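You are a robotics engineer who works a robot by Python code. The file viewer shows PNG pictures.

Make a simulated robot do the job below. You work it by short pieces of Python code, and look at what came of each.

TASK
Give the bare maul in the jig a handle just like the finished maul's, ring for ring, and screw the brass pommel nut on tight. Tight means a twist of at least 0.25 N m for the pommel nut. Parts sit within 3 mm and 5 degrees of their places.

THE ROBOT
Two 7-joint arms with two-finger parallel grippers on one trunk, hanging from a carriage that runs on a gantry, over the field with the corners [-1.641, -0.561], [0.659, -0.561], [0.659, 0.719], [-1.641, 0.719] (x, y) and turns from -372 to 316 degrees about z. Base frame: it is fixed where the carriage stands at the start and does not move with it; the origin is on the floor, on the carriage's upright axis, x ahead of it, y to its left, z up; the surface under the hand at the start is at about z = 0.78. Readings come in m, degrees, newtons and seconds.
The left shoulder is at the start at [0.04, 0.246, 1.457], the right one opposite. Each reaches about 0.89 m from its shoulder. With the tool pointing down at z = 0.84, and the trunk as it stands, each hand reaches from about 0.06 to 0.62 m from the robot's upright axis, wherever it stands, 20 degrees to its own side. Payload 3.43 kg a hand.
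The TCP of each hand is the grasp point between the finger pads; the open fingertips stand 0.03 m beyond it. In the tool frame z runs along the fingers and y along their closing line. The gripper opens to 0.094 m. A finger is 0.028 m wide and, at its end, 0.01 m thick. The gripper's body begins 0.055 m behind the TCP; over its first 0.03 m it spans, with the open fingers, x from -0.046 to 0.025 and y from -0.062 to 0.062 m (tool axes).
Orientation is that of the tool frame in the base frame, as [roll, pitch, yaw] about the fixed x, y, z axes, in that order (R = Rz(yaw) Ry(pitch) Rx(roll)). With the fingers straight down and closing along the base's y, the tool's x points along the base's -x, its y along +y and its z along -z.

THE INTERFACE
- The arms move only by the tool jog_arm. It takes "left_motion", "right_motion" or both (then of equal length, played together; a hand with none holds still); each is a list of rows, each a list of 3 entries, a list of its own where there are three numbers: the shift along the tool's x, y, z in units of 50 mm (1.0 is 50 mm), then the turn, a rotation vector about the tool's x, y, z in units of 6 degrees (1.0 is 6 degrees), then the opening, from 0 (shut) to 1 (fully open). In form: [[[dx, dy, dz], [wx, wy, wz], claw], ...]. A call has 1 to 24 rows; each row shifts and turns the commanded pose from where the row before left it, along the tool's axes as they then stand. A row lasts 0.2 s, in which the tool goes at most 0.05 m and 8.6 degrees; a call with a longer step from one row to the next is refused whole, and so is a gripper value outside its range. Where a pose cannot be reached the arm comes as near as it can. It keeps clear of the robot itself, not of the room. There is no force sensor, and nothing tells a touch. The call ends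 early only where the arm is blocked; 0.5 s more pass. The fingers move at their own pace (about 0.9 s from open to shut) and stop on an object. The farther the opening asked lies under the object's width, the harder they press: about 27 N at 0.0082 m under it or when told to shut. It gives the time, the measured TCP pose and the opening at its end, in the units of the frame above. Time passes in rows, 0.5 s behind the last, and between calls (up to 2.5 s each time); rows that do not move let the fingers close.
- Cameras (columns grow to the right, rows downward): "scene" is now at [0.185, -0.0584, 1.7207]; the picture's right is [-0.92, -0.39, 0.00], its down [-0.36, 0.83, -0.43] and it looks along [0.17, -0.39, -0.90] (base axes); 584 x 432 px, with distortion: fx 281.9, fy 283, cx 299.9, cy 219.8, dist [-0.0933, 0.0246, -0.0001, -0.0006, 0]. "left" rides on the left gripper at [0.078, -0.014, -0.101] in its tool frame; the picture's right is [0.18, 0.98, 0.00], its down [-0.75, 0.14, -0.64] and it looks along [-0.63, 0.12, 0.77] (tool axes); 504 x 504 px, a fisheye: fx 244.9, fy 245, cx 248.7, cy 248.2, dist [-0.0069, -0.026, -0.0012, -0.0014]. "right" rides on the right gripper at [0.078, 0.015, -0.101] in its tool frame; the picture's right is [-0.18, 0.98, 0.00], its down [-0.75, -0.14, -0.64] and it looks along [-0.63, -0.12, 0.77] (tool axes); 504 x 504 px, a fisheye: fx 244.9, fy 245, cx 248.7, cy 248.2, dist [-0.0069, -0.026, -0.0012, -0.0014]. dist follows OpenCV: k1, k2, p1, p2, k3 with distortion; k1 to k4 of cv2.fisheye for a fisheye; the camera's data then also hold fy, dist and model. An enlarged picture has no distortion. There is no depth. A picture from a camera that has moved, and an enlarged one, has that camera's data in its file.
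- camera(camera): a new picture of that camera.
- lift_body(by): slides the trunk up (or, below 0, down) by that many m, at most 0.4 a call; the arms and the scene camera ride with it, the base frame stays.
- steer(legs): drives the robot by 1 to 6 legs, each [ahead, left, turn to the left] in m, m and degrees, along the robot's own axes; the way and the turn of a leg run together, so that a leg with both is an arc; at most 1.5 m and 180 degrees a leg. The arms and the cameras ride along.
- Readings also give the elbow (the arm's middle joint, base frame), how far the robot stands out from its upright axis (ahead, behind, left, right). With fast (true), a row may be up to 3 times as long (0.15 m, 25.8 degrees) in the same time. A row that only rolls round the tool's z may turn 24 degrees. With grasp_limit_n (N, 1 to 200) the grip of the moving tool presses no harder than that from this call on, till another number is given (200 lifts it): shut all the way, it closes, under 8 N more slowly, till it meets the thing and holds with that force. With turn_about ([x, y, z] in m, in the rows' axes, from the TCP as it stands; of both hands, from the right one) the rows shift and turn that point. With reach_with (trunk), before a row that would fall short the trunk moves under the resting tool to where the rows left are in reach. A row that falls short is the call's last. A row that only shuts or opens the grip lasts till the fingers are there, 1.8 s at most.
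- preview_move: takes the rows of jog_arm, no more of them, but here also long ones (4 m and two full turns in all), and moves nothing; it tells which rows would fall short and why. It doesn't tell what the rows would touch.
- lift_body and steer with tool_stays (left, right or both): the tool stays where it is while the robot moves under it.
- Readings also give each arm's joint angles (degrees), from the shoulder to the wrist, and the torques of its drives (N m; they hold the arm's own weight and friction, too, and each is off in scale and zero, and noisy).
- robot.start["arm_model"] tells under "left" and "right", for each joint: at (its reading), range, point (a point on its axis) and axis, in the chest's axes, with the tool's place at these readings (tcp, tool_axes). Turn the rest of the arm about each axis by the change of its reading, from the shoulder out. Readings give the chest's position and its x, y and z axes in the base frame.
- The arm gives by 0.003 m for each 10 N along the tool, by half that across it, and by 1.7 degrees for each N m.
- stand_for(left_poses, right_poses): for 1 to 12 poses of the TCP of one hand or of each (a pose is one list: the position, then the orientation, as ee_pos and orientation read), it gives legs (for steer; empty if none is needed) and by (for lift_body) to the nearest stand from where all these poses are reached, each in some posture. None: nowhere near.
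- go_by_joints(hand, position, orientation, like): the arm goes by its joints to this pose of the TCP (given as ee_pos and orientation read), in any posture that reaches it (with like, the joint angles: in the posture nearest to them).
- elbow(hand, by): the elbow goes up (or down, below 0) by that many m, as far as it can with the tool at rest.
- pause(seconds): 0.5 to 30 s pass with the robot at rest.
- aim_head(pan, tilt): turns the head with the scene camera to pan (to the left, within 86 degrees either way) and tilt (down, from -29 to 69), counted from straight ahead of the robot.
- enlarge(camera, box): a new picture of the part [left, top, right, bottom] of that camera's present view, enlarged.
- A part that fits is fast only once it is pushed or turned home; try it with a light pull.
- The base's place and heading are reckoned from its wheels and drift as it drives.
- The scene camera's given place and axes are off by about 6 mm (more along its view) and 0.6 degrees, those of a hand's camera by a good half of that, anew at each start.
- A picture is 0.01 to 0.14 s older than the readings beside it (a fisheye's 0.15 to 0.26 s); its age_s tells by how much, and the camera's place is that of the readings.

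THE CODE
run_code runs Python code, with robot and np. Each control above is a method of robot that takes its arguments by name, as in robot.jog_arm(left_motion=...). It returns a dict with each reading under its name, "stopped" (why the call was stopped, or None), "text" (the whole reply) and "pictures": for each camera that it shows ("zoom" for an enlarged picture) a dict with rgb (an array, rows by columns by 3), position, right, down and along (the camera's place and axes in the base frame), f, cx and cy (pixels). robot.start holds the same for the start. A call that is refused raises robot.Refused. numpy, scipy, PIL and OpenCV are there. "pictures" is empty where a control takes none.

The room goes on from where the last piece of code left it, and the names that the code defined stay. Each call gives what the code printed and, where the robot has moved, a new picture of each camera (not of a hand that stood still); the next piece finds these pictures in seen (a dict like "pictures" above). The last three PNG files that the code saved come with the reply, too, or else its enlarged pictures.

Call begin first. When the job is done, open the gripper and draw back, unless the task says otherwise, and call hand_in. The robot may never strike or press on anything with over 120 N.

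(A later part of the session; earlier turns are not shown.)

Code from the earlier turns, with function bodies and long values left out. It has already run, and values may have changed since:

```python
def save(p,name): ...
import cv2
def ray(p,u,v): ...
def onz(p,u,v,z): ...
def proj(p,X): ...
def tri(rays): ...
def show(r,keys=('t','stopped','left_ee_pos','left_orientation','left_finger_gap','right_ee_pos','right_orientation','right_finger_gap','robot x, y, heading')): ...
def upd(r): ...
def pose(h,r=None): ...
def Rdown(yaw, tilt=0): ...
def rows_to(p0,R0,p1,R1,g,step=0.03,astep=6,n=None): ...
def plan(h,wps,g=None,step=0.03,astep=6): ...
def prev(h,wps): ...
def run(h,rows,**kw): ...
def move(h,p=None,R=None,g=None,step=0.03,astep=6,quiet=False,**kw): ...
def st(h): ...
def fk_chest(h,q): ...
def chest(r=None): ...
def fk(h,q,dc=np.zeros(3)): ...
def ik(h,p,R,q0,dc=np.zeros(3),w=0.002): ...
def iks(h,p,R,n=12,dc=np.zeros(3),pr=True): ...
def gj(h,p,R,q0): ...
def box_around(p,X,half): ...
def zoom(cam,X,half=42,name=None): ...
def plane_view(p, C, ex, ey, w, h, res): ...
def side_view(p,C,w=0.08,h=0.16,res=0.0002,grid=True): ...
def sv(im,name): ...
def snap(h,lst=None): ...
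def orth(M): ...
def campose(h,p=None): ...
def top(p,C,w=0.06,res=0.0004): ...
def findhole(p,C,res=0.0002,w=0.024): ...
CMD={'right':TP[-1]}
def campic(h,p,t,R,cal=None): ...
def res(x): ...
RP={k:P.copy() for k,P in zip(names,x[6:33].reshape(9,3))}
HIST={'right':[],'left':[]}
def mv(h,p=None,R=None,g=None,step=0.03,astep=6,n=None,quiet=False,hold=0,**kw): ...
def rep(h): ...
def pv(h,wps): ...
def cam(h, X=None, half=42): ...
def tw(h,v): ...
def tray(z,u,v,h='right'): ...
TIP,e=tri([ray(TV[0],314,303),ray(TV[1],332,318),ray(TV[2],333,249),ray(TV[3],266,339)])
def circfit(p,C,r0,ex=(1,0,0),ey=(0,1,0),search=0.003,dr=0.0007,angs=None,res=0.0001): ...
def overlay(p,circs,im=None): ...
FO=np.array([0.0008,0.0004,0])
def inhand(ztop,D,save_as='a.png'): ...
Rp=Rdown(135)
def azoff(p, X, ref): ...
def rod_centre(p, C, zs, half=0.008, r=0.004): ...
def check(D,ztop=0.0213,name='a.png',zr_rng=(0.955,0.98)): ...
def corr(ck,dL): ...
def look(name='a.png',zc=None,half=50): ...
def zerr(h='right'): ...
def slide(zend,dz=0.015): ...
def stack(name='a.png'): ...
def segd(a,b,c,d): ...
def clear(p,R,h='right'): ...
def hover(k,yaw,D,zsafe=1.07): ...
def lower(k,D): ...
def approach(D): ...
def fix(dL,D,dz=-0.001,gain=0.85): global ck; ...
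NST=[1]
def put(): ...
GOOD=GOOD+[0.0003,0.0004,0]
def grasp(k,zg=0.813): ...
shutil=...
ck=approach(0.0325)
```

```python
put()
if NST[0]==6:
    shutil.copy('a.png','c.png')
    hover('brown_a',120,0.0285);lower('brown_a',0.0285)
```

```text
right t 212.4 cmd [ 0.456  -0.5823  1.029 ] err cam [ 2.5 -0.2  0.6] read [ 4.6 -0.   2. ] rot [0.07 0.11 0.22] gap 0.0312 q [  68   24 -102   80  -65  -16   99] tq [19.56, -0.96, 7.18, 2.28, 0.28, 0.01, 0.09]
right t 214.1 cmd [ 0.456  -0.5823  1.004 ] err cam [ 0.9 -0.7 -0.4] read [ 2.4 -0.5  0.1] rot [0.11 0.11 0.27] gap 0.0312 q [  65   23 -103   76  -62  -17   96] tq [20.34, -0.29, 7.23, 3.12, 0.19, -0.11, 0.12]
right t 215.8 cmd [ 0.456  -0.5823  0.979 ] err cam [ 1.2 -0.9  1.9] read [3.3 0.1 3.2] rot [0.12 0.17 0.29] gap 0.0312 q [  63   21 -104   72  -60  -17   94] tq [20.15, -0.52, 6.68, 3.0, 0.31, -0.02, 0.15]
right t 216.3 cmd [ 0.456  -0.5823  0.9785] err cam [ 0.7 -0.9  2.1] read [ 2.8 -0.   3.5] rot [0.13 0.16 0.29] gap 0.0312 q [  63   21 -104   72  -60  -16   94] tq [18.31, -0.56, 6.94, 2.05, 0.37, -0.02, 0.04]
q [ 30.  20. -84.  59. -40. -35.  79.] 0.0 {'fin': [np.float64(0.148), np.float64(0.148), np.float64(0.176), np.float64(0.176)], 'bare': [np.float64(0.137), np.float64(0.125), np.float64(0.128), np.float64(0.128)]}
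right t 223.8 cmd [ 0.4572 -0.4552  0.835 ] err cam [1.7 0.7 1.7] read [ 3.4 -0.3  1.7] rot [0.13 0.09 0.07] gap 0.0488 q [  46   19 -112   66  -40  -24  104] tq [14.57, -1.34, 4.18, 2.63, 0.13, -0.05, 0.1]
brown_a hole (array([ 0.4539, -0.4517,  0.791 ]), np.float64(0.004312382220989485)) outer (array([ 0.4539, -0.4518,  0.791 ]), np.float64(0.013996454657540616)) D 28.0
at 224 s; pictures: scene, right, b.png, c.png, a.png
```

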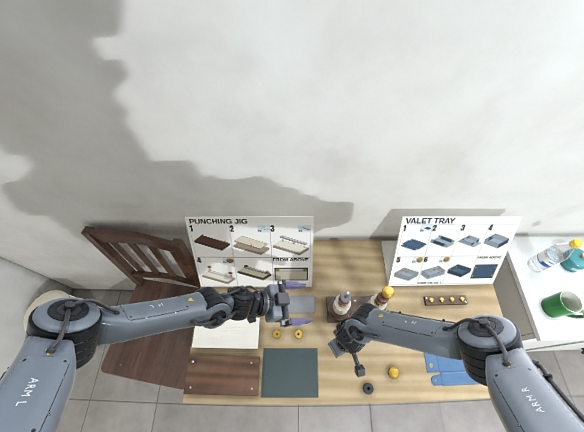

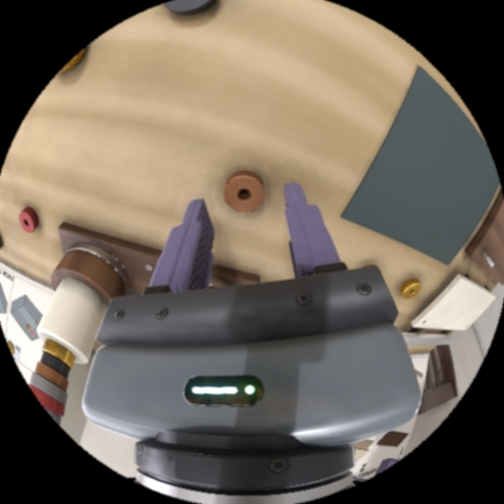

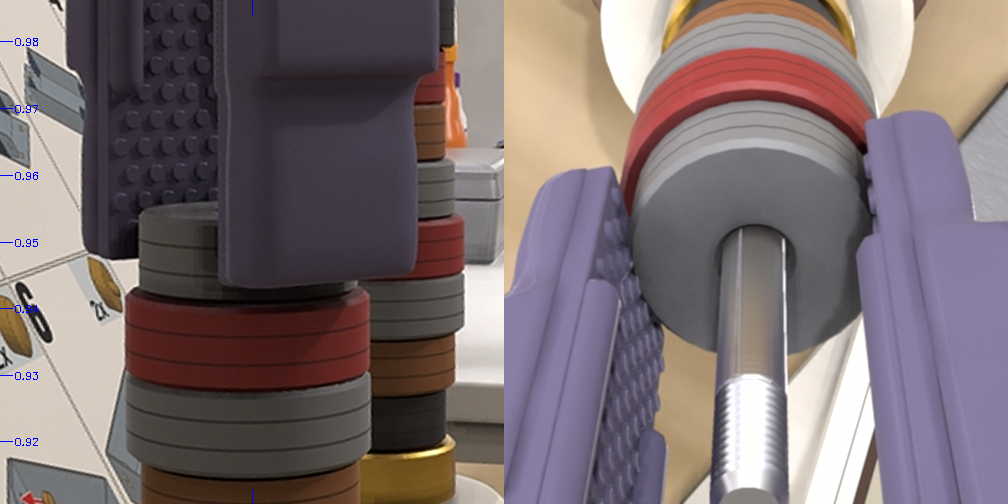

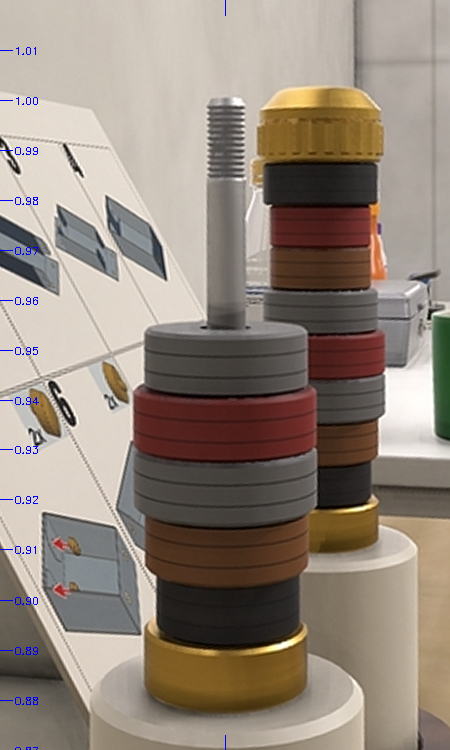

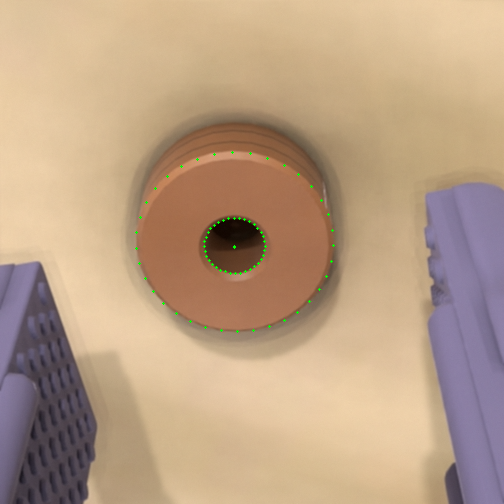

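```python
def refit(k,zt):
    z=cam('right',RP[k],50);c1=circfit(z,np.r_[RP[k][:2],zt],0.0044,dr=0.0002);print(c1);RP[k]=c1[0]
refit('brown_a',0.789);grasp('brown_a',0.8113);ck=approach(0.0285)
```

```text
(array([ 0.4542, -0.4527,  0.789 ]), np.float64(0.004372743839595918))
right t 226.1 cmd [ 0.4543 -0.4536  0.8113] err cam [ 2.3 -1.2 -0.3] read [ 4.4 -0.3  1. ] rot [0.13 0.07 0.12] gap 0.0488 q [  44   16 -114   59  -37  -21  103] tq [14.47, -1.45, 3.37, 3.09, 0.05, -0.06, 0.12]
right t 227.0 cmd [ 0.4543 -0.4536  0.8113] err cam [ 2.2 -1.2 -0.4] read [ 4.4 -0.3  0.9] rot [0.09 0.05 0.12] gap 0.0282 q [  44   16 -114   59  -37  -21  103] tq [14.69, -1.08, 4.02, 2.64, 0.03, -0.09, 0.13]
right t 230.2 cmd [ 0.4543 -0.4536  1.06  ] err cam [ 3.   0.3 -1.3] read [5.1 0.3 0.1] rot [0.18 0.03 0.08] gap 0.0282 q [  65   34 -102  109  -71  -28  133] tq [16.11, 0.57, 6.42, 3.59, 0.01, -0.01, 0.07]
in hand [ 0.4335  0.2609 21.3   ] 0.004426893502043629
right t 232.6 cmd [ 0.455  -0.5809  1.041 ] err cam [ 0.5 -1.4 -0.7] read [ 2.2 -0.2  1. ] rot [-0.28  0.15 -0.21] gap 0.0282 q [  70   25 -104   83  -65  -16  102] tq [20.68, -0.66, 7.62, 2.04, -0.05, 0.04, 0.04]
right: ring 0.36 rod [0.45 7.9 ] dir [-0.8324 -0.5542  0.    ] hole in tool [ 0.3881  0.2733 21.3   ]
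left: rod [0.2 7.6] dir [-0.2301  0.9732  0.    ]
dR mm -0.08982781615091325
at 233 s; pictures: scene, right, a.png
```

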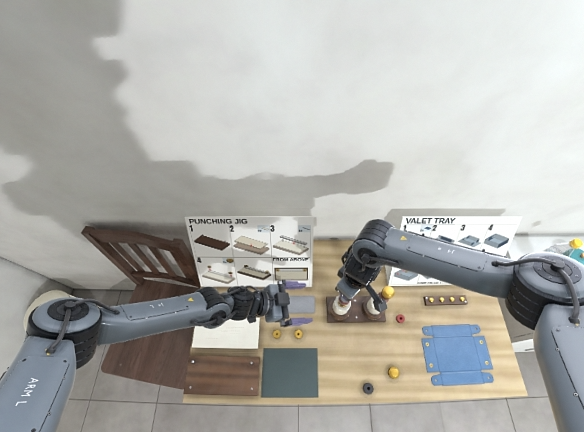

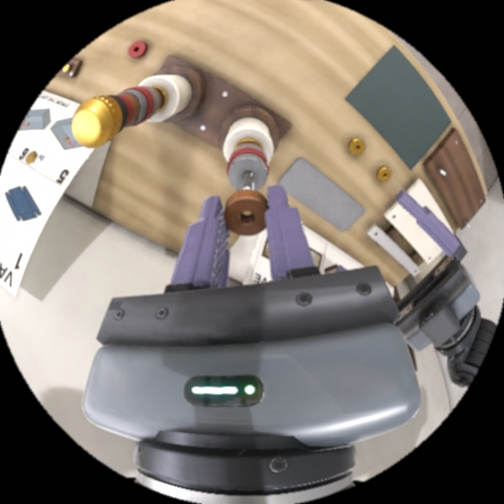

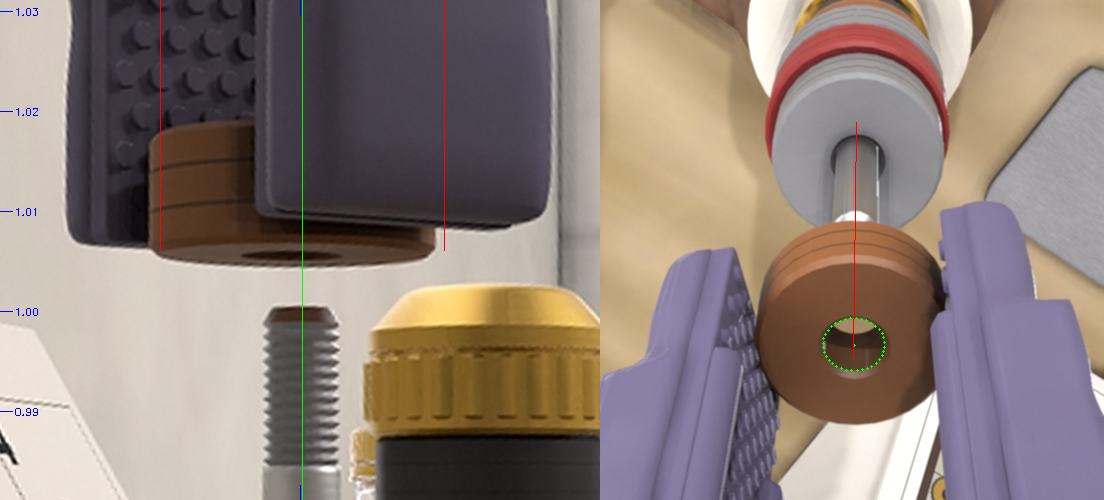

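```python
mv('right',CMD['right'][0]+corr(ck,-0.0009)*0.7-[0,0,0.001],hold=1)
put()
if NST[0]==7:
    mv('right',[0.38,-0.50,1.08],quiet=True)
    hover('red_s',160,0.0285,zsafe=1.08)
    C=RP['red_s'];pv('right',[([C[0],C[1],0.811],CMD['right'][1])])
```

```text
right t 233.1 cmd [ 0.4545 -0.5803  1.04  ] err cam [ 1.3 -0.9 -0.3] read [ 2.  -0.8  1.5] rot [-0.28  0.16 -0.21] gap 0.0282 q [  70   25 -104   83  -65  -16  101] tq [19.78, -0.55, 7.38, 2.11, 0.14, -0.12, 0.03]
right t 234.6 cmd [ 0.4545 -0.5803  1.029 ] err cam [ 1.9 -1.7  0.9] read [ 2.3 -1.1  1.3] rot [-0.24  0.15 -0.23] gap 0.0282 q [  69   25 -104   82  -64  -16  100] tq [19.72, -0.38, 7.54, 2.3, 0.34, -0.18, 0.07]
right t 236.4 cmd [ 0.4545 -0.5803  1.004 ] err cam [ 1.2 -1.9 -0.4] read [ 3.3 -0.4  1.8] rot [-0.31  0.2  -0.25] gap 0.0282 q [  66   23 -105   77  -62  -16   98] tq [19.68, -0.51, 6.94, 2.8, 0.26, -0.06, 0.07]
right t 237.5 cmd [ 0.4545 -0.5803  0.9905] err cam [ 2.5 -0.8  1.1] read [ 3.5 -0.7  1. ] rot [-0.31  0.13 -0.24] gap 0.0282 q [  65   22 -105   75  -60  -16   96] tq [19.83, -0.2, 6.66, 2.78, 0.25, -0.07, 0.09]
q [  43.   25. -103.   32.  -37.    1.   33.] 0.0 {'fin': [np.float64(0.124), np.float64(0.106), np.float64(0.106), np.float64(0.106)], 'bare': [np.float64(0.234), np.float64(0.223), np.float64(0.223), np.float64(0.223)]}
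every row is in reach
at 243 s; pictures: scene, right, b.png, a.png
```

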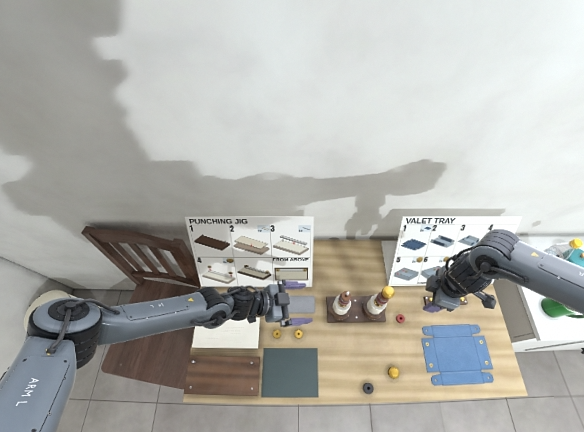

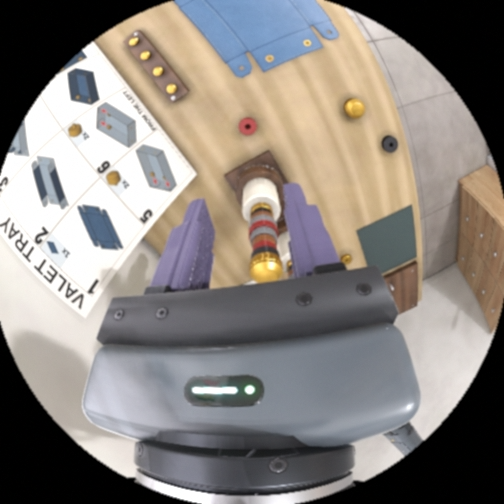

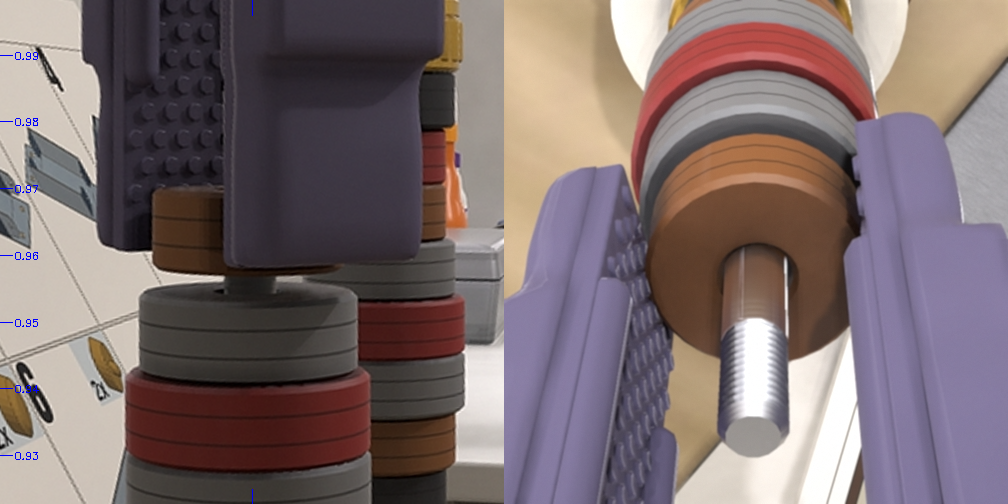

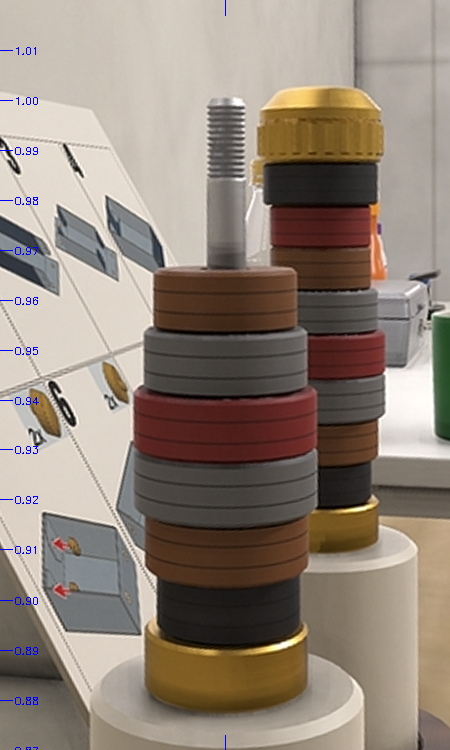

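```python
p=cam('right');print('poster corner',onz(p,196,173,0.78),onz(p,95,43,0.78))
lower('red_s',0.0285)
```

```text
poster corner [ 0.26   -0.6668  0.78  ] [-0.0829 -0.667   0.78  ]
right t 246.4 cmd [ 0.2374 -0.545   0.835 ] err cam [ 3.1 -1.5  1.7] read [ 3.6 -0.8  2.8] rot [-0.23 -0.17  0.13] gap 0.0485 q [  49   30 -112   47  -35    0   43] tq [17.22, 5.24, 3.08, -0.23, 0.15, -0.15, 0.14]
red_s hole (array([ 0.2316, -0.5426,  0.791 ]), np.float64(0.0043203999123573)) outer (array([ 0.2316, -0.5425,  0.791 ]), np.float64(0.014059786563621803)) D 28.1
at 246 s; pictures: scene, right, a.png
```

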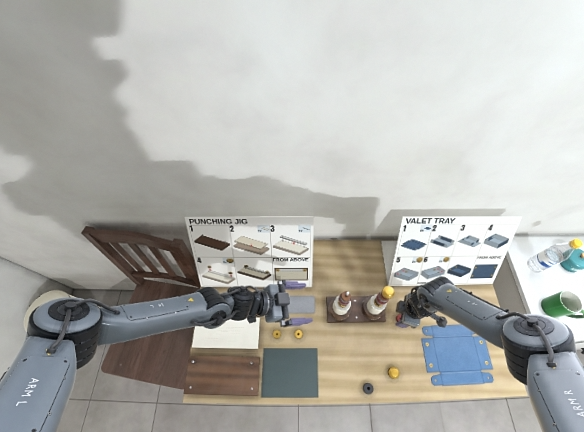

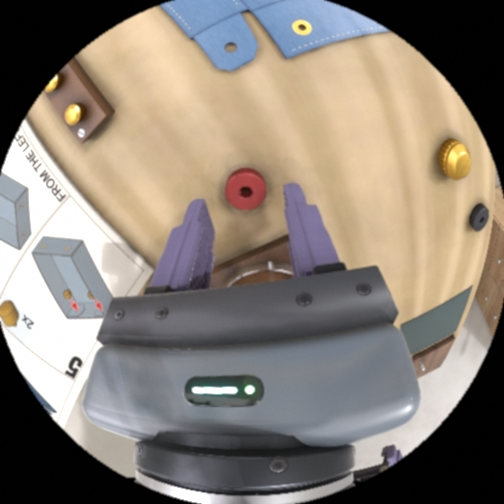

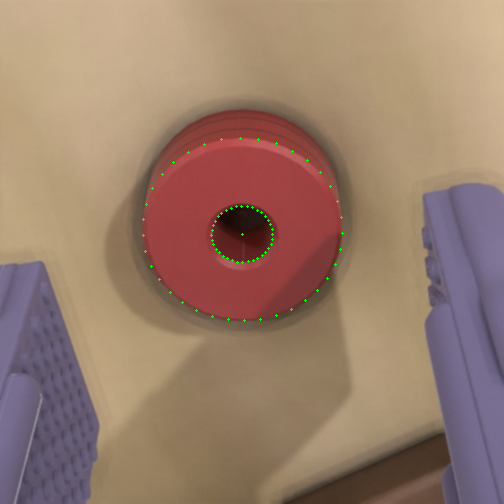

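```python
refit('red_s',0.789);grasp('red_s',0.8113)
mv('right',[0.27,-0.49,1.075],quiet=True);mv('right',[0.42,-0.51,1.075],Rp,quiet=True)
GOOD=GOOD+[-0.0005,0.0005,0]
ck=approach(0.0285)
```

```text
(array([ 0.2325, -0.5431,  0.789 ]), np.float64(0.004382728895239808))
right t 248.3 cmd [ 0.2331 -0.5438  0.8113] err cam [ 2.8 -2.3 -0.3] read [4.  0.1 1.4] rot [-0.21 -0.15  0.13] gap 0.0485 q [  46   25 -113   36  -33    5   41] tq [16.74, 4.79, 2.47, -1.32, 0.08, -0.15, 0.1]
right t 249.4 cmd [ 0.2331 -0.5438  0.8113] err cam [ 3.3 -1.6  1.6] read [ 4.4 -0.9  0.7] rot [-0.23 -0.15  0.16] gap 0.0269 q [  46   25 -113   35  -33    5   41] tq [16.64, 4.74, 2.47, -1.13, 0.04, -0.07, 0.07]
right t 252.7 cmd [ 0.2331 -0.5438  1.06  ] err cam [ 3.6 -1.3  2.2] read [ 3.2 -1.   4.7] rot [0.1  0.04 0.12] gap 0.0269 q [  75   57 -109   96  -59  -11   57] tq [16.23, 2.07, 7.19, 1.26, -0.03, 0.06, 0.05]
in hand [ 1.2583  0.3321 21.3   ] 0.004383342732008221
right t 257.4 cmd [ 0.455 -0.581  1.041] err cam [ 2.3 -2.   1.4] read [ 2.9 -3.4  1.9] rot [-0.21  0.15 -0.28] gap 0.0269 q [  70   25 -104   83  -66  -16  102] tq [19.71, 0.02, 7.15, 2.35, 0.15, 0.0, 0.02]
right: ring 0.47 rod [0.9 8.4] dir [-0.8321 -0.5546  0.    ] hole in tool [ 1.1793  0.3737 21.3   ]
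left: rod [0.2 7.6] dir [-0.2301  0.9732  0.    ]
dR mm -0.43090947358372306
at 257 s; pictures: scene, right, a.png
```

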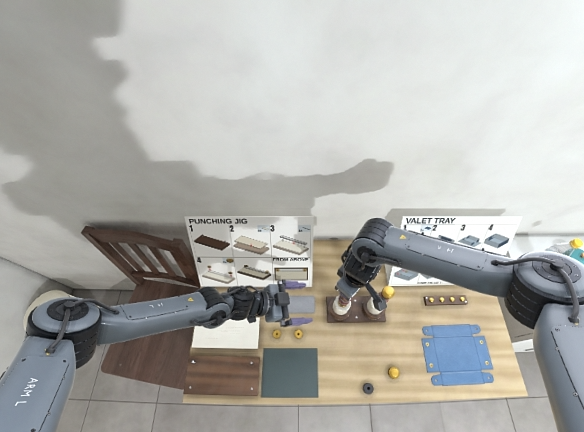

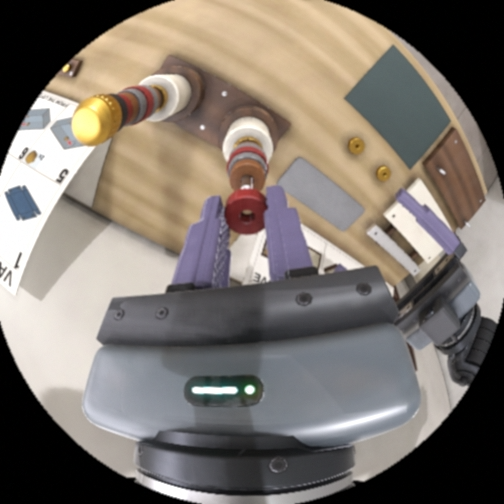

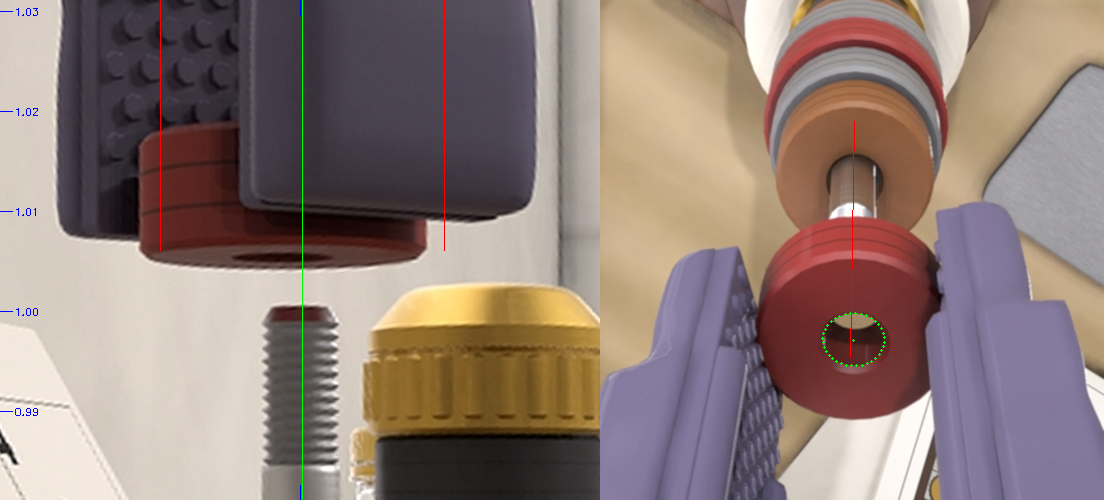

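```python
fix(-0.0018,0.0285,gain=0.8)
```

```text
shift [-1.2099  1.1936  0.    ]
right t 258.1 cmd [ 0.4538 -0.5798  1.04  ] err cam [ 2.3 -1.5  2.1] read [ 3.6 -1.2  2.2] rot [-0.19  0.14 -0.23] gap 0.0269 q [  70   25 -104   84  -66  -16  102] tq [19.64, -0.59, 7.16, 2.07, -0.04, 0.06, 0.08]
right: ring 0.83 rod [1.  8.4] dir [-0.8298 -0.558   0.    ] hole in tool [ 1.1656  0.3668 21.3   ]
left: rod [0.1 7.6] dir [-0.2301  0.9732  0.    ]
dR mm -0.1724549070078234
at 258 s; pictures: scene, a.png
```

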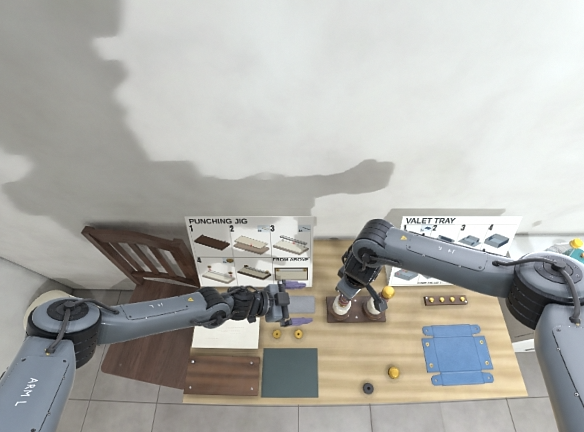

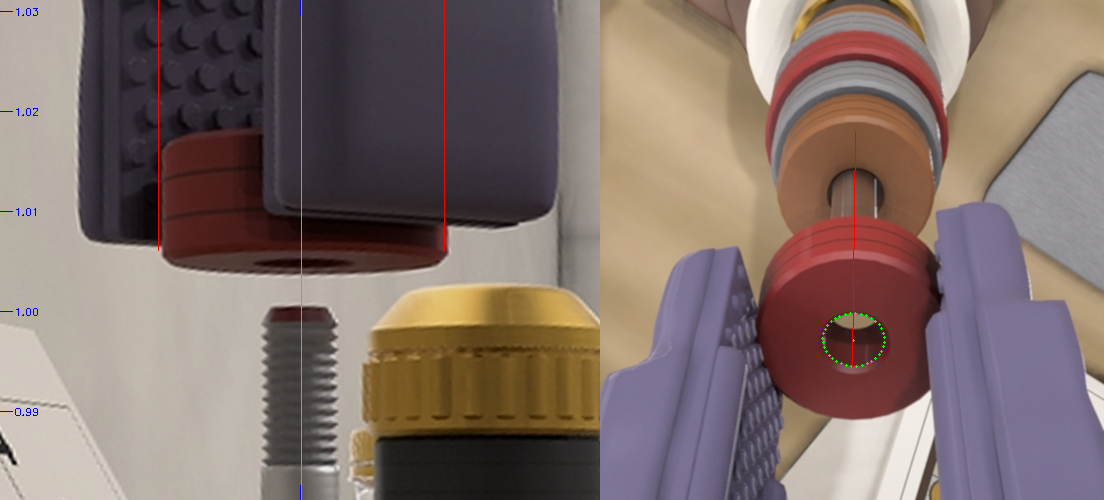

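```python
def zerr(h='right'):
    p,R,a,A,b,B=HIST[h][-1];return ((a-p)[2]+(b-p)[2])/2-0.0015
put()
if NST[0]==8:
    shutil.copy('a.png','c.png')
    hover('black_m',120,0.0325);lower('black_m',0.0325)
```

```text
right t 259.7 cmd [ 0.4538 -0.5798  1.029 ] err cam [ 2.7 -2.   1.7] read [ 3.1 -0.2  2.1] rot [-0.21  0.16 -0.3 ] gap 0.0269 q [  69   25 -104   82  -64  -16  101] tq [19.86, -0.75, 7.16, 2.16, 0.18, -0.01, 0.12]
right t 261.4 cmd [ 0.4538 -0.5798  1.004 ] err cam [ 2.9 -0.8  1.3] read [4.5 0.4 2.2] rot [-0.2   0.17 -0.25] gap 0.0269 q [  66   23 -105   78  -62  -16   98] tq [19.09, -0.2, 6.66, 2.66, -0.04, 0.04, 0.13]
right t 261.8 cmd [ 0.4538 -0.5798  1.0025] err cam [ 1.7 -0.7  2.2] read [3.3 0.2 2.2] rot [-0.22  0.12 -0.26] gap 0.0269 q [  66   23 -105   78  -62  -16   98] tq [18.89, -0.25, 6.4, 3.15, -0.02, 0.01, 0.08]
q [  27.   37. -100.   81.  -26.  -37.   84.] 0.0 {'fin': [np.float64(0.243), np.float64(0.243), np.float64(0.26), np.float64(0.26)], 'bare': [np.float64(0.275), np.float64(0.268), np.float64(0.269), np.float64(0.269)]}
right t 269.8 cmd [ 0.3772 -0.3257  0.835 ] err cam [ 3.2 -1.8  0.9] read [ 3.7 -1.3  2.7] rot [-0.21  0.11 -0.09] gap 0.0521 q [  41   36 -119   87  -26  -35  100] tq [10.13, 3.56, 2.76, 5.2, 0.11, -0.08, 0.08]
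black_m hole (array([ 0.3733, -0.3223,  0.791 ]), np.float64(0.004317464866503393)) outer (array([ 0.3733, -0.3224,  0.791 ]), np.float64(0.016013912242636888)) D 32.0
at 270 s; pictures: scene, right, b.png, c.png, a.png
```

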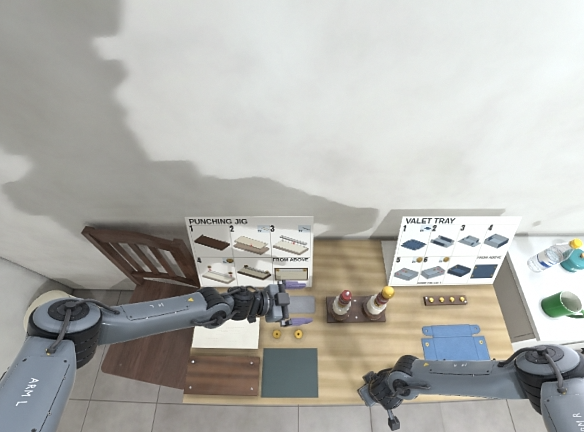

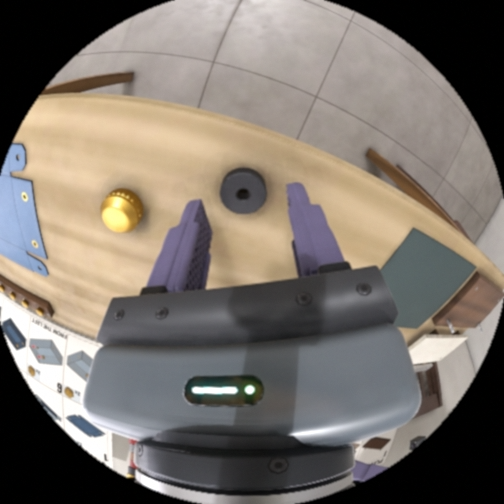

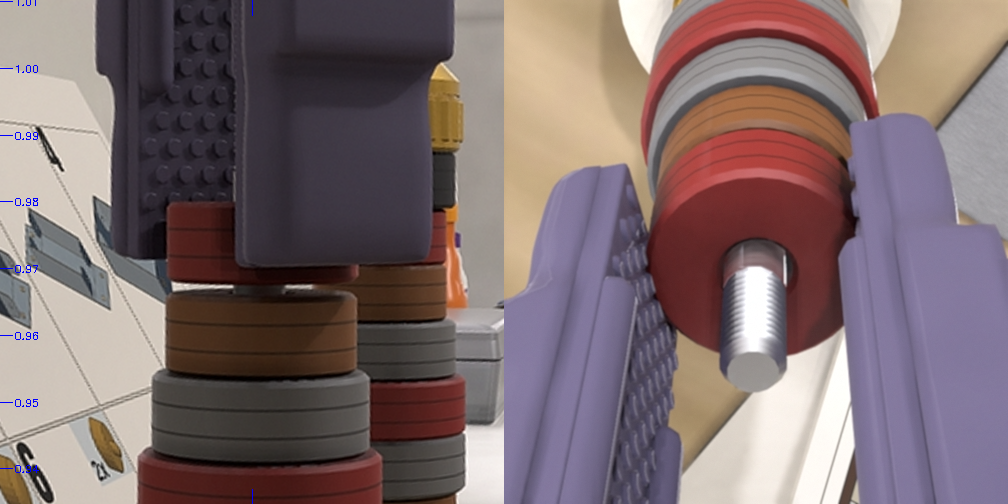

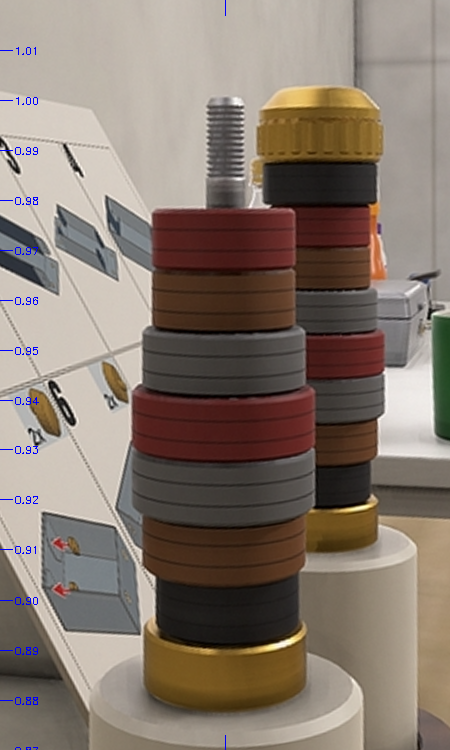

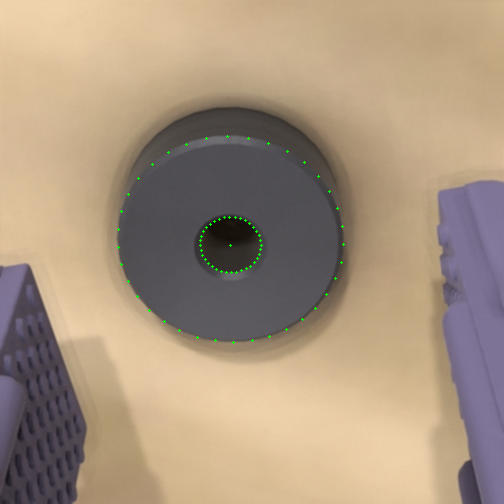

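```python
refit('black_m',0.789);grasp('black_m',0.8113)
GOOD=GOOD+[-0.0006,0.0006,0]
ck=approach(0.0325)
```

```text
(array([ 0.3735, -0.3233,  0.789 ]), np.float64(0.004371058793664513))
right t 271.8 cmd [ 0.3736 -0.3242  0.8113] err cam [ 3.8 -2.7 -0.2] read [ 5.9 -0.2  0.8] rot [-0.2   0.1  -0.12] gap 0.0521 q [  38   33 -119   81  -23  -33   98] tq [9.55, 3.62, 2.22, 4.84, 0.11, 0.01, 0.13]
right t 272.9 cmd [ 0.3736 -0.3242  0.8113] err cam [ 3.3 -2.8 -0.1] read [ 5.4 -0.3  0.8] rot [-0.2   0.1  -0.12] gap 0.0329 q [  38   33 -119   81  -23  -33   98] tq [9.98, 3.34, 2.6, 4.44, 0.0, 0.05, 0.09]
right t 276.1 cmd [ 0.3736 -0.3242  1.06  ] err cam [ 0.9 -1.9  0. ] read [ 3.1 -2.   1.2] rot [-0.26  0.07 -0.14] gap 0.0329 q [  59   52 -111  131  -64  -43  131] tq [10.3, 2.72, 4.02, 5.21, -0.03, -0.1, 0.17]
in hand [ 2.5111  0.4172 21.3   ] 0.004396780151720052
right t 279.3 cmd [ 0.4552 -0.5813  1.041 ] err cam [ 3.4 -1.2  1.6] read [ 4.3 -0.2  2.7] rot [-0.2   0.14 -0.02] gap 0.0329 q [  69   25 -103   83  -66  -16  101] tq [20.56, -0.8, 7.2, 1.88, -0.08, 0.07, 0.06]
right: ring 0.73 rod [2.85 7.9 ] dir [-0.8321 -0.5547  0.    ] hole in tool [ 2.4248  0.3754 21.3   ]
left: rod [-0.1  7.6] dir [-0.2301  0.9732  0.    ]
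dR mm -2.117550513061824
at 279 s; pictures: scene, right, a.png
```

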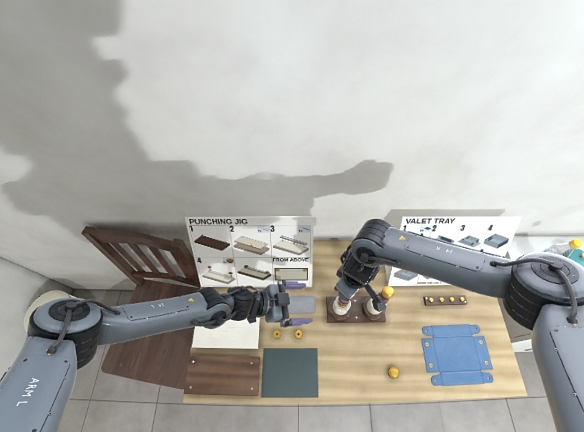

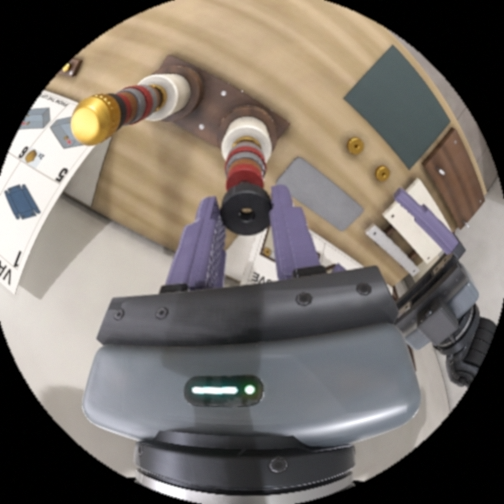

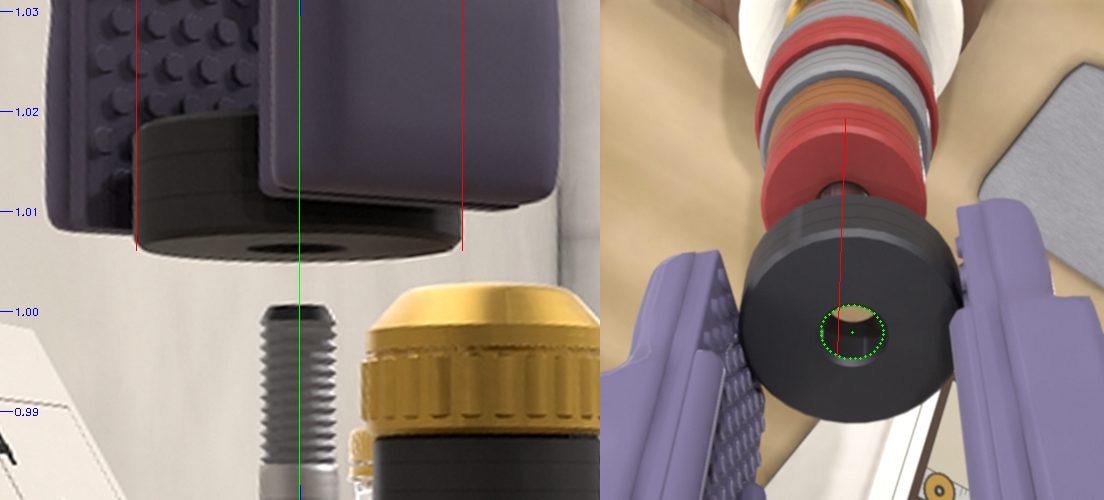

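```python
fix(0.0,0.0325,gain=0.85,dz=-0.002)
for r_,zs in((0.0145,(0.969,0.977)),(0.0145,(0.957,0.965)),(0.0165,(0.945,0.953)),(0.0186,(0.933,0.941))):
    print(np.round(np.array(rod_centre(ck['zr'],TIP,zs,half=0.024,r=r_))*1000,2))
```

```text
shift [-1.8686 -0.4419  0.    ]
right t 280.0 cmd [ 0.4533 -0.5818  1.039 ] err cam [4.4 0.5 1.6] read [5.2 0.2 2.8] rot [-0.19  0.13 -0.  ] gap 0.0329 q [  69   25 -103   83  -66  -16  101] tq [19.81, 0.02, 6.97, 2.42, -0.04, -0.11, 0.13]
right: ring 2.64 rod [-3.65  7.9 ] dir [-0.8199 -0.5725  0.    ] hole in tool [ 2.4969  0.2926 21.3   ]
left: rod [0.2 7.6] dir [-0.2301  0.9732  0.    ]
dR mm 6.290842778412553
[ 2.4 29.4]
[ 1.9 28.8]
[ 2.  33.2]
[ 1.65 36.7 ]
at 280 s; pictures: scene, a.png
```

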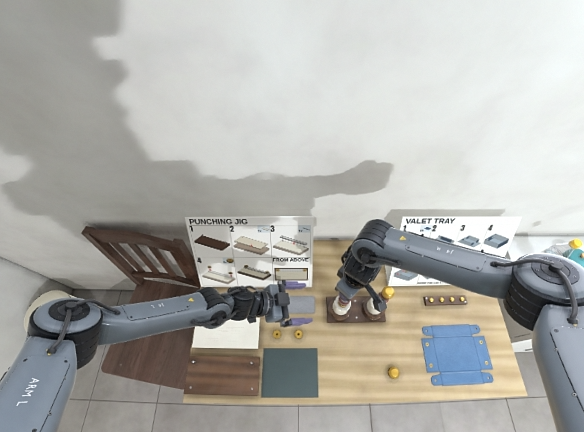

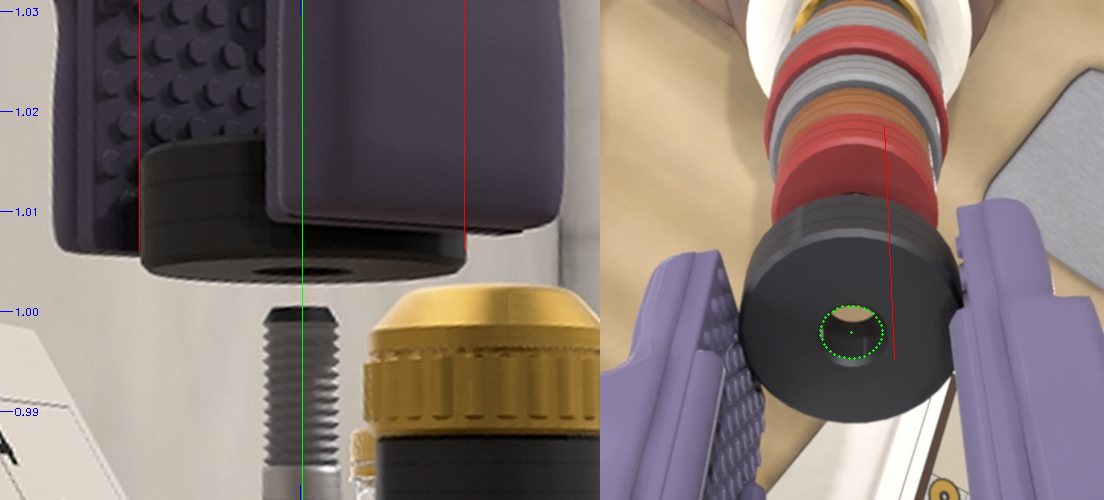

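```python
put()
if NST[0]==9:
    shutil.copy('a.png','c.png')
    RP['nut']=np.array([0.2845,-0.3715,0.79])
    hover('nut',120,0.036)
    mv('right',[0.2845,-0.3715,0.87],step=0.02,hold=1)
    NV=[cam('right',RP['nut'],42)];save(NV[0],'a.png')
```

```text
right t 281.5 cmd [ 0.4533 -0.5818  1.029 ] err cam [ 3.  -2.1  2.5] read [ 3.9 -1.5  2.6] rot [-0.17  0.17 -0.03] gap 0.0329 q [  68   24 -104   81  -64  -16  100] tq [19.84, -0.22, 7.08, 2.09, 0.07, -0.12, 0.11]
right t 282.7 cmd [ 0.4533 -0.5818  1.0145] err cam [ 3.1 -2.6  1.3] read [ 4.  -1.4  1.7] rot [-0.22  0.11  0.1 ] gap 0.0329 q [  67   24 -104   78  -63  -16   98] tq [20.13, 0.91, 7.14, 1.93, 0.19, -0.22, 0.08]
q [  32.   44. -103.   75.  -26.  -25.   81.] 0.0 {'fin': [np.float64(0.223), np.float64(0.216), np.float64(0.217), np.float64(0.217)], 'bare': [np.float64(0.293), np.float64(0.272), np.float64(0.272), np.float64(0.272)]}
right t 290.1 cmd [ 0.2845 -0.3715  0.87  ] err cam [ 1.7 -2.9  2.9] read [ 3.8 -0.5  4. ] rot [-0.04  0.23 -0.11] gap 0.0559 q [  45   49 -114   90  -29  -28   91] tq [9.84, 6.63, 2.88, 4.08, 0.15, -0.02, 0.05]
at 290 s; pictures: scene, right, b.png, c.png, a.png
```

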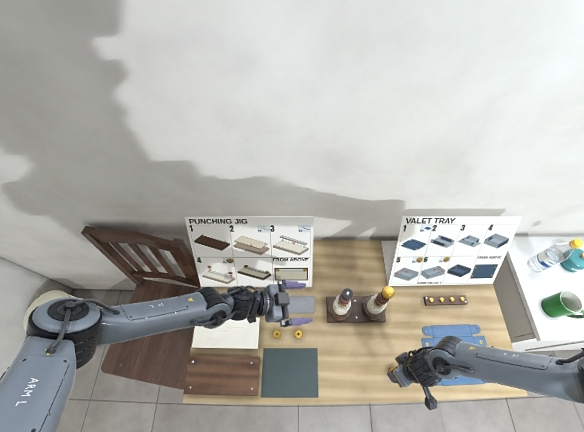

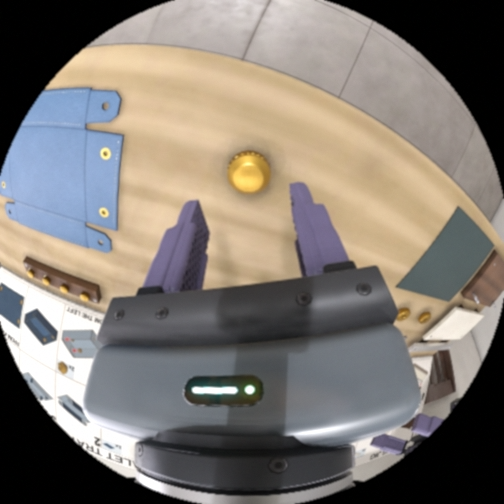

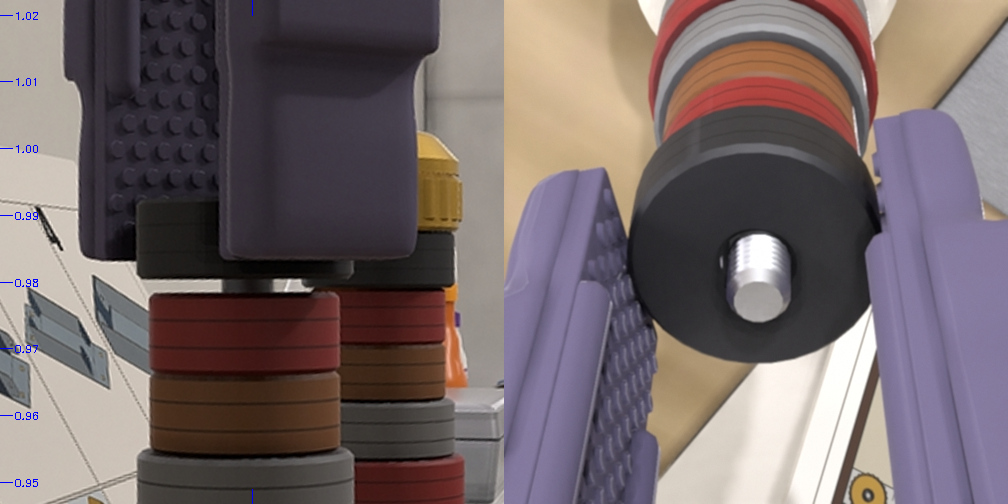

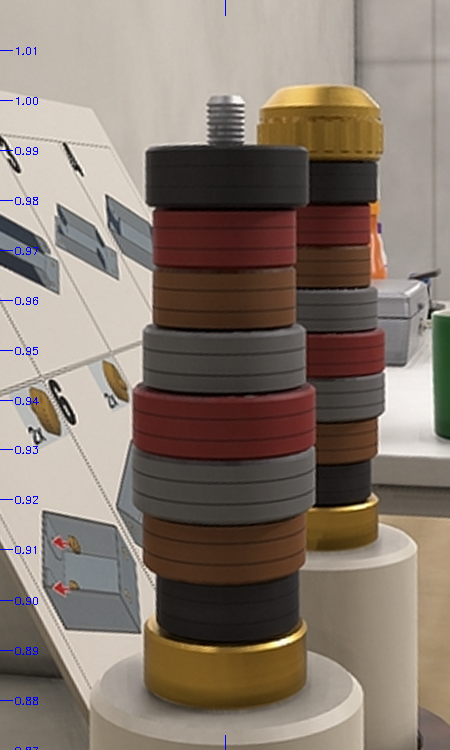

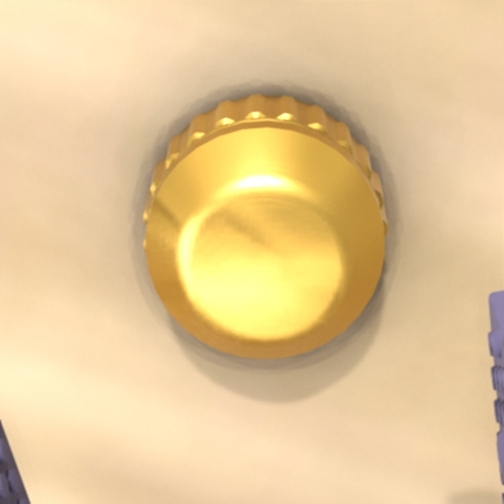

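```python
R=CMD['right'][1];a0=np.degrees(np.arctan2(*R.apply([-1,0,0])[1::-1]))
c=circfit(NV[0],[0.2845,-0.3715,0.7915],0.017,search=0.006,dr=0.0006);print(c)
mv('right',np.r_[c[0][:2],0.838]-R.apply(FO),step=0.01,hold=1)
z=cam('right',c[0],50);c=circfit(z,c[0],0.017,search=0.003,dr=0.0006);print(c)
RP['nut']=c[0]
sv(cv2.resize(overlay(z,[c,(c[0]-[0,0,0.015],0.0175,(255,0,0)),(c[0]+[0,0,0.007],0.009,(0,0,255))]),None,fx=1.6,fy=1.6),'a.png')
```

```text
(array([ 0.2845, -0.3674,  0.7915]), np.float64(0.01725091965943691))
right t 291.5 cmd [ 0.2846 -0.3683  0.838 ] err cam [ 2.  -1.9  0.3] read [ 3.5 -1.3  2.2] rot [-0.05  0.28 -0.18] gap 0.0559 q [  42   45 -114   83  -26  -26   90] tq [9.69, 5.69, 3.14, 2.94, 0.11, 0.05, 0.0]
(array([ 0.2848, -0.3672,  0.7915]), np.float64(0.017377879063258526))
at 291 s; pictures: scene, right, a.png
```

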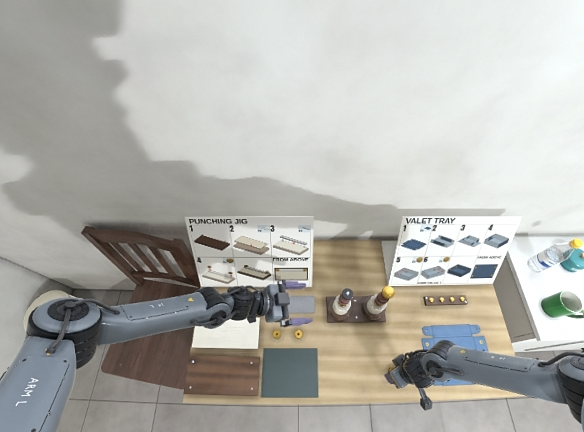

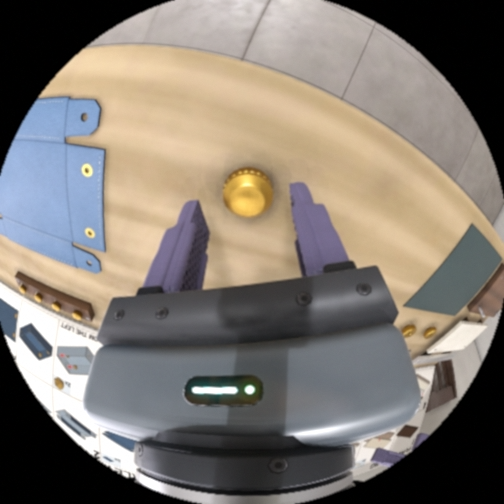

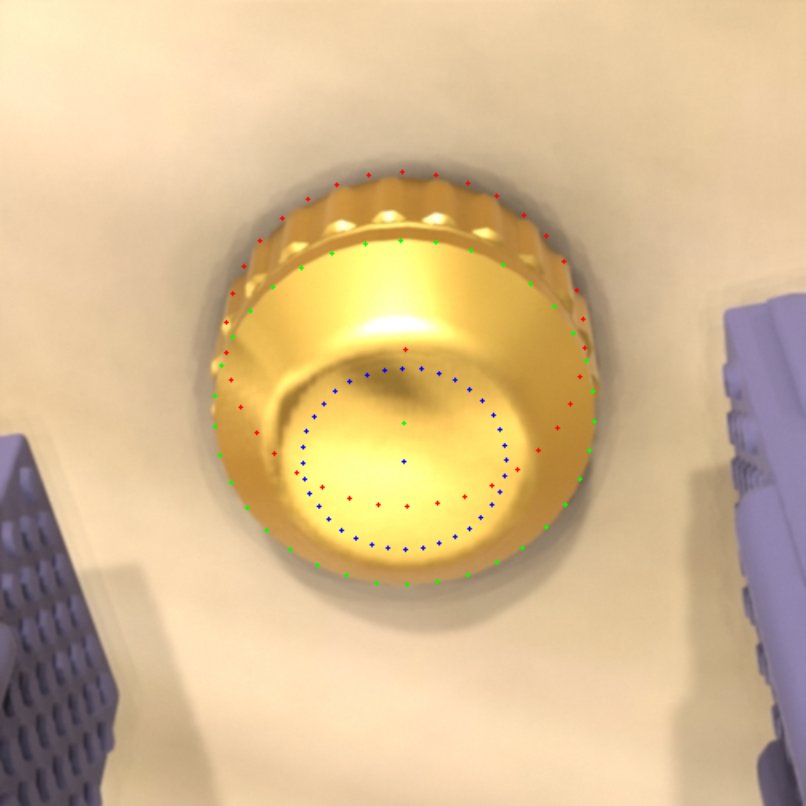

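```python
grasp('nut',0.8115)
mv('left',[0.59,-0.512,0.995],Rdown(25,55),hold=1)
Rn=Rdown(205)
pv('right',[([0.454,-0.581,1.06],Rdown(135)),([0.454,-0.581,1.06],Rdown(205)),([0.454,-0.581,1.02],Rdown(295)),([0.454,-0.581,1.02],Rdown(385))])
mv('right',[0.454,-0.581,1.06],Rdown(135),quiet=True)
mv('right',[0.454,-0.581,1.045],Rdown(135),hold=1)
def nutview(zc=1.008):
    C=np.r_[TIP[:2],zc];zl=cam('left',C,42);zr=cam('right',tw('right',[0,0,0.035]),55)
    return side_view(zl,C,0.06,0.0504,0.0001),zl,zr
im,zl,zr=nutview();sv(np.hstack([im,zr['rgb']]),'a.png')
```

```text
right t 293.5 cmd [ 0.2849 -0.3681  0.8115] err cam [ 2.7 -0.4  1.5] read [ 4.9 -0.5  1.5] rot [-0.    0.29 -0.13] gap 0.0559 q [  40   42 -116   76  -23  -23   89] tq [10.31, 5.48, 2.59, 2.82, 0.04, -0.03, 0.05]
right t 294.7 cmd [ 0.2849 -0.3681  0.8115] err cam [ 2.8 -0.3  1.5] read [ 5.  -0.4  1.5] rot [ 0.03  0.23 -0.13] gap 0.0339 q [  40   42 -116   76  -23  -23   89] tq [10.03, 6.0, 2.78, 2.81, 0.08, -0.01, 0.07]
right t 298.1 cmd [ 0.2849 -0.3681  1.06  ] err cam [ 2.1 -0.6  2.4] read [ 3.9 -1.2  4.2] rot [-0.06  0.23 -0.19] gap 0.0339 q [  61   69 -107  126  -57  -33  109] tq [9.23, 4.41, 5.62, 4.43, 0.14, -0.05, 0.03]
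left t 299.9 cmd [ 0.59  -0.512  0.995] err cam [-0.4 -1.2  1.5] read [ 0.4 -0.5  2. ] rot [-0.04 -0.01 -0.3 ] gap 0.094 q [  47   33 -111   91   11   -8   52] tq [18.44, 2.99, 6.8, 5.47, 1.77, 0.32, 0.12]
every row is in reach
right t 303.0 cmd [ 0.454 -0.581  1.045] err cam [ 2.5 -3.8  1.3] read [ 4.7 -2.3  2.5] rot [-0.23  0.03 -0.17] gap 0.0339 q [  70   25 -103   83  -66  -16  101] tq [20.7, -0.09, 7.74, 2.6, 0.08, -0.1, 0.14]
at 303 s; pictures: scene, right, left, a.png
```

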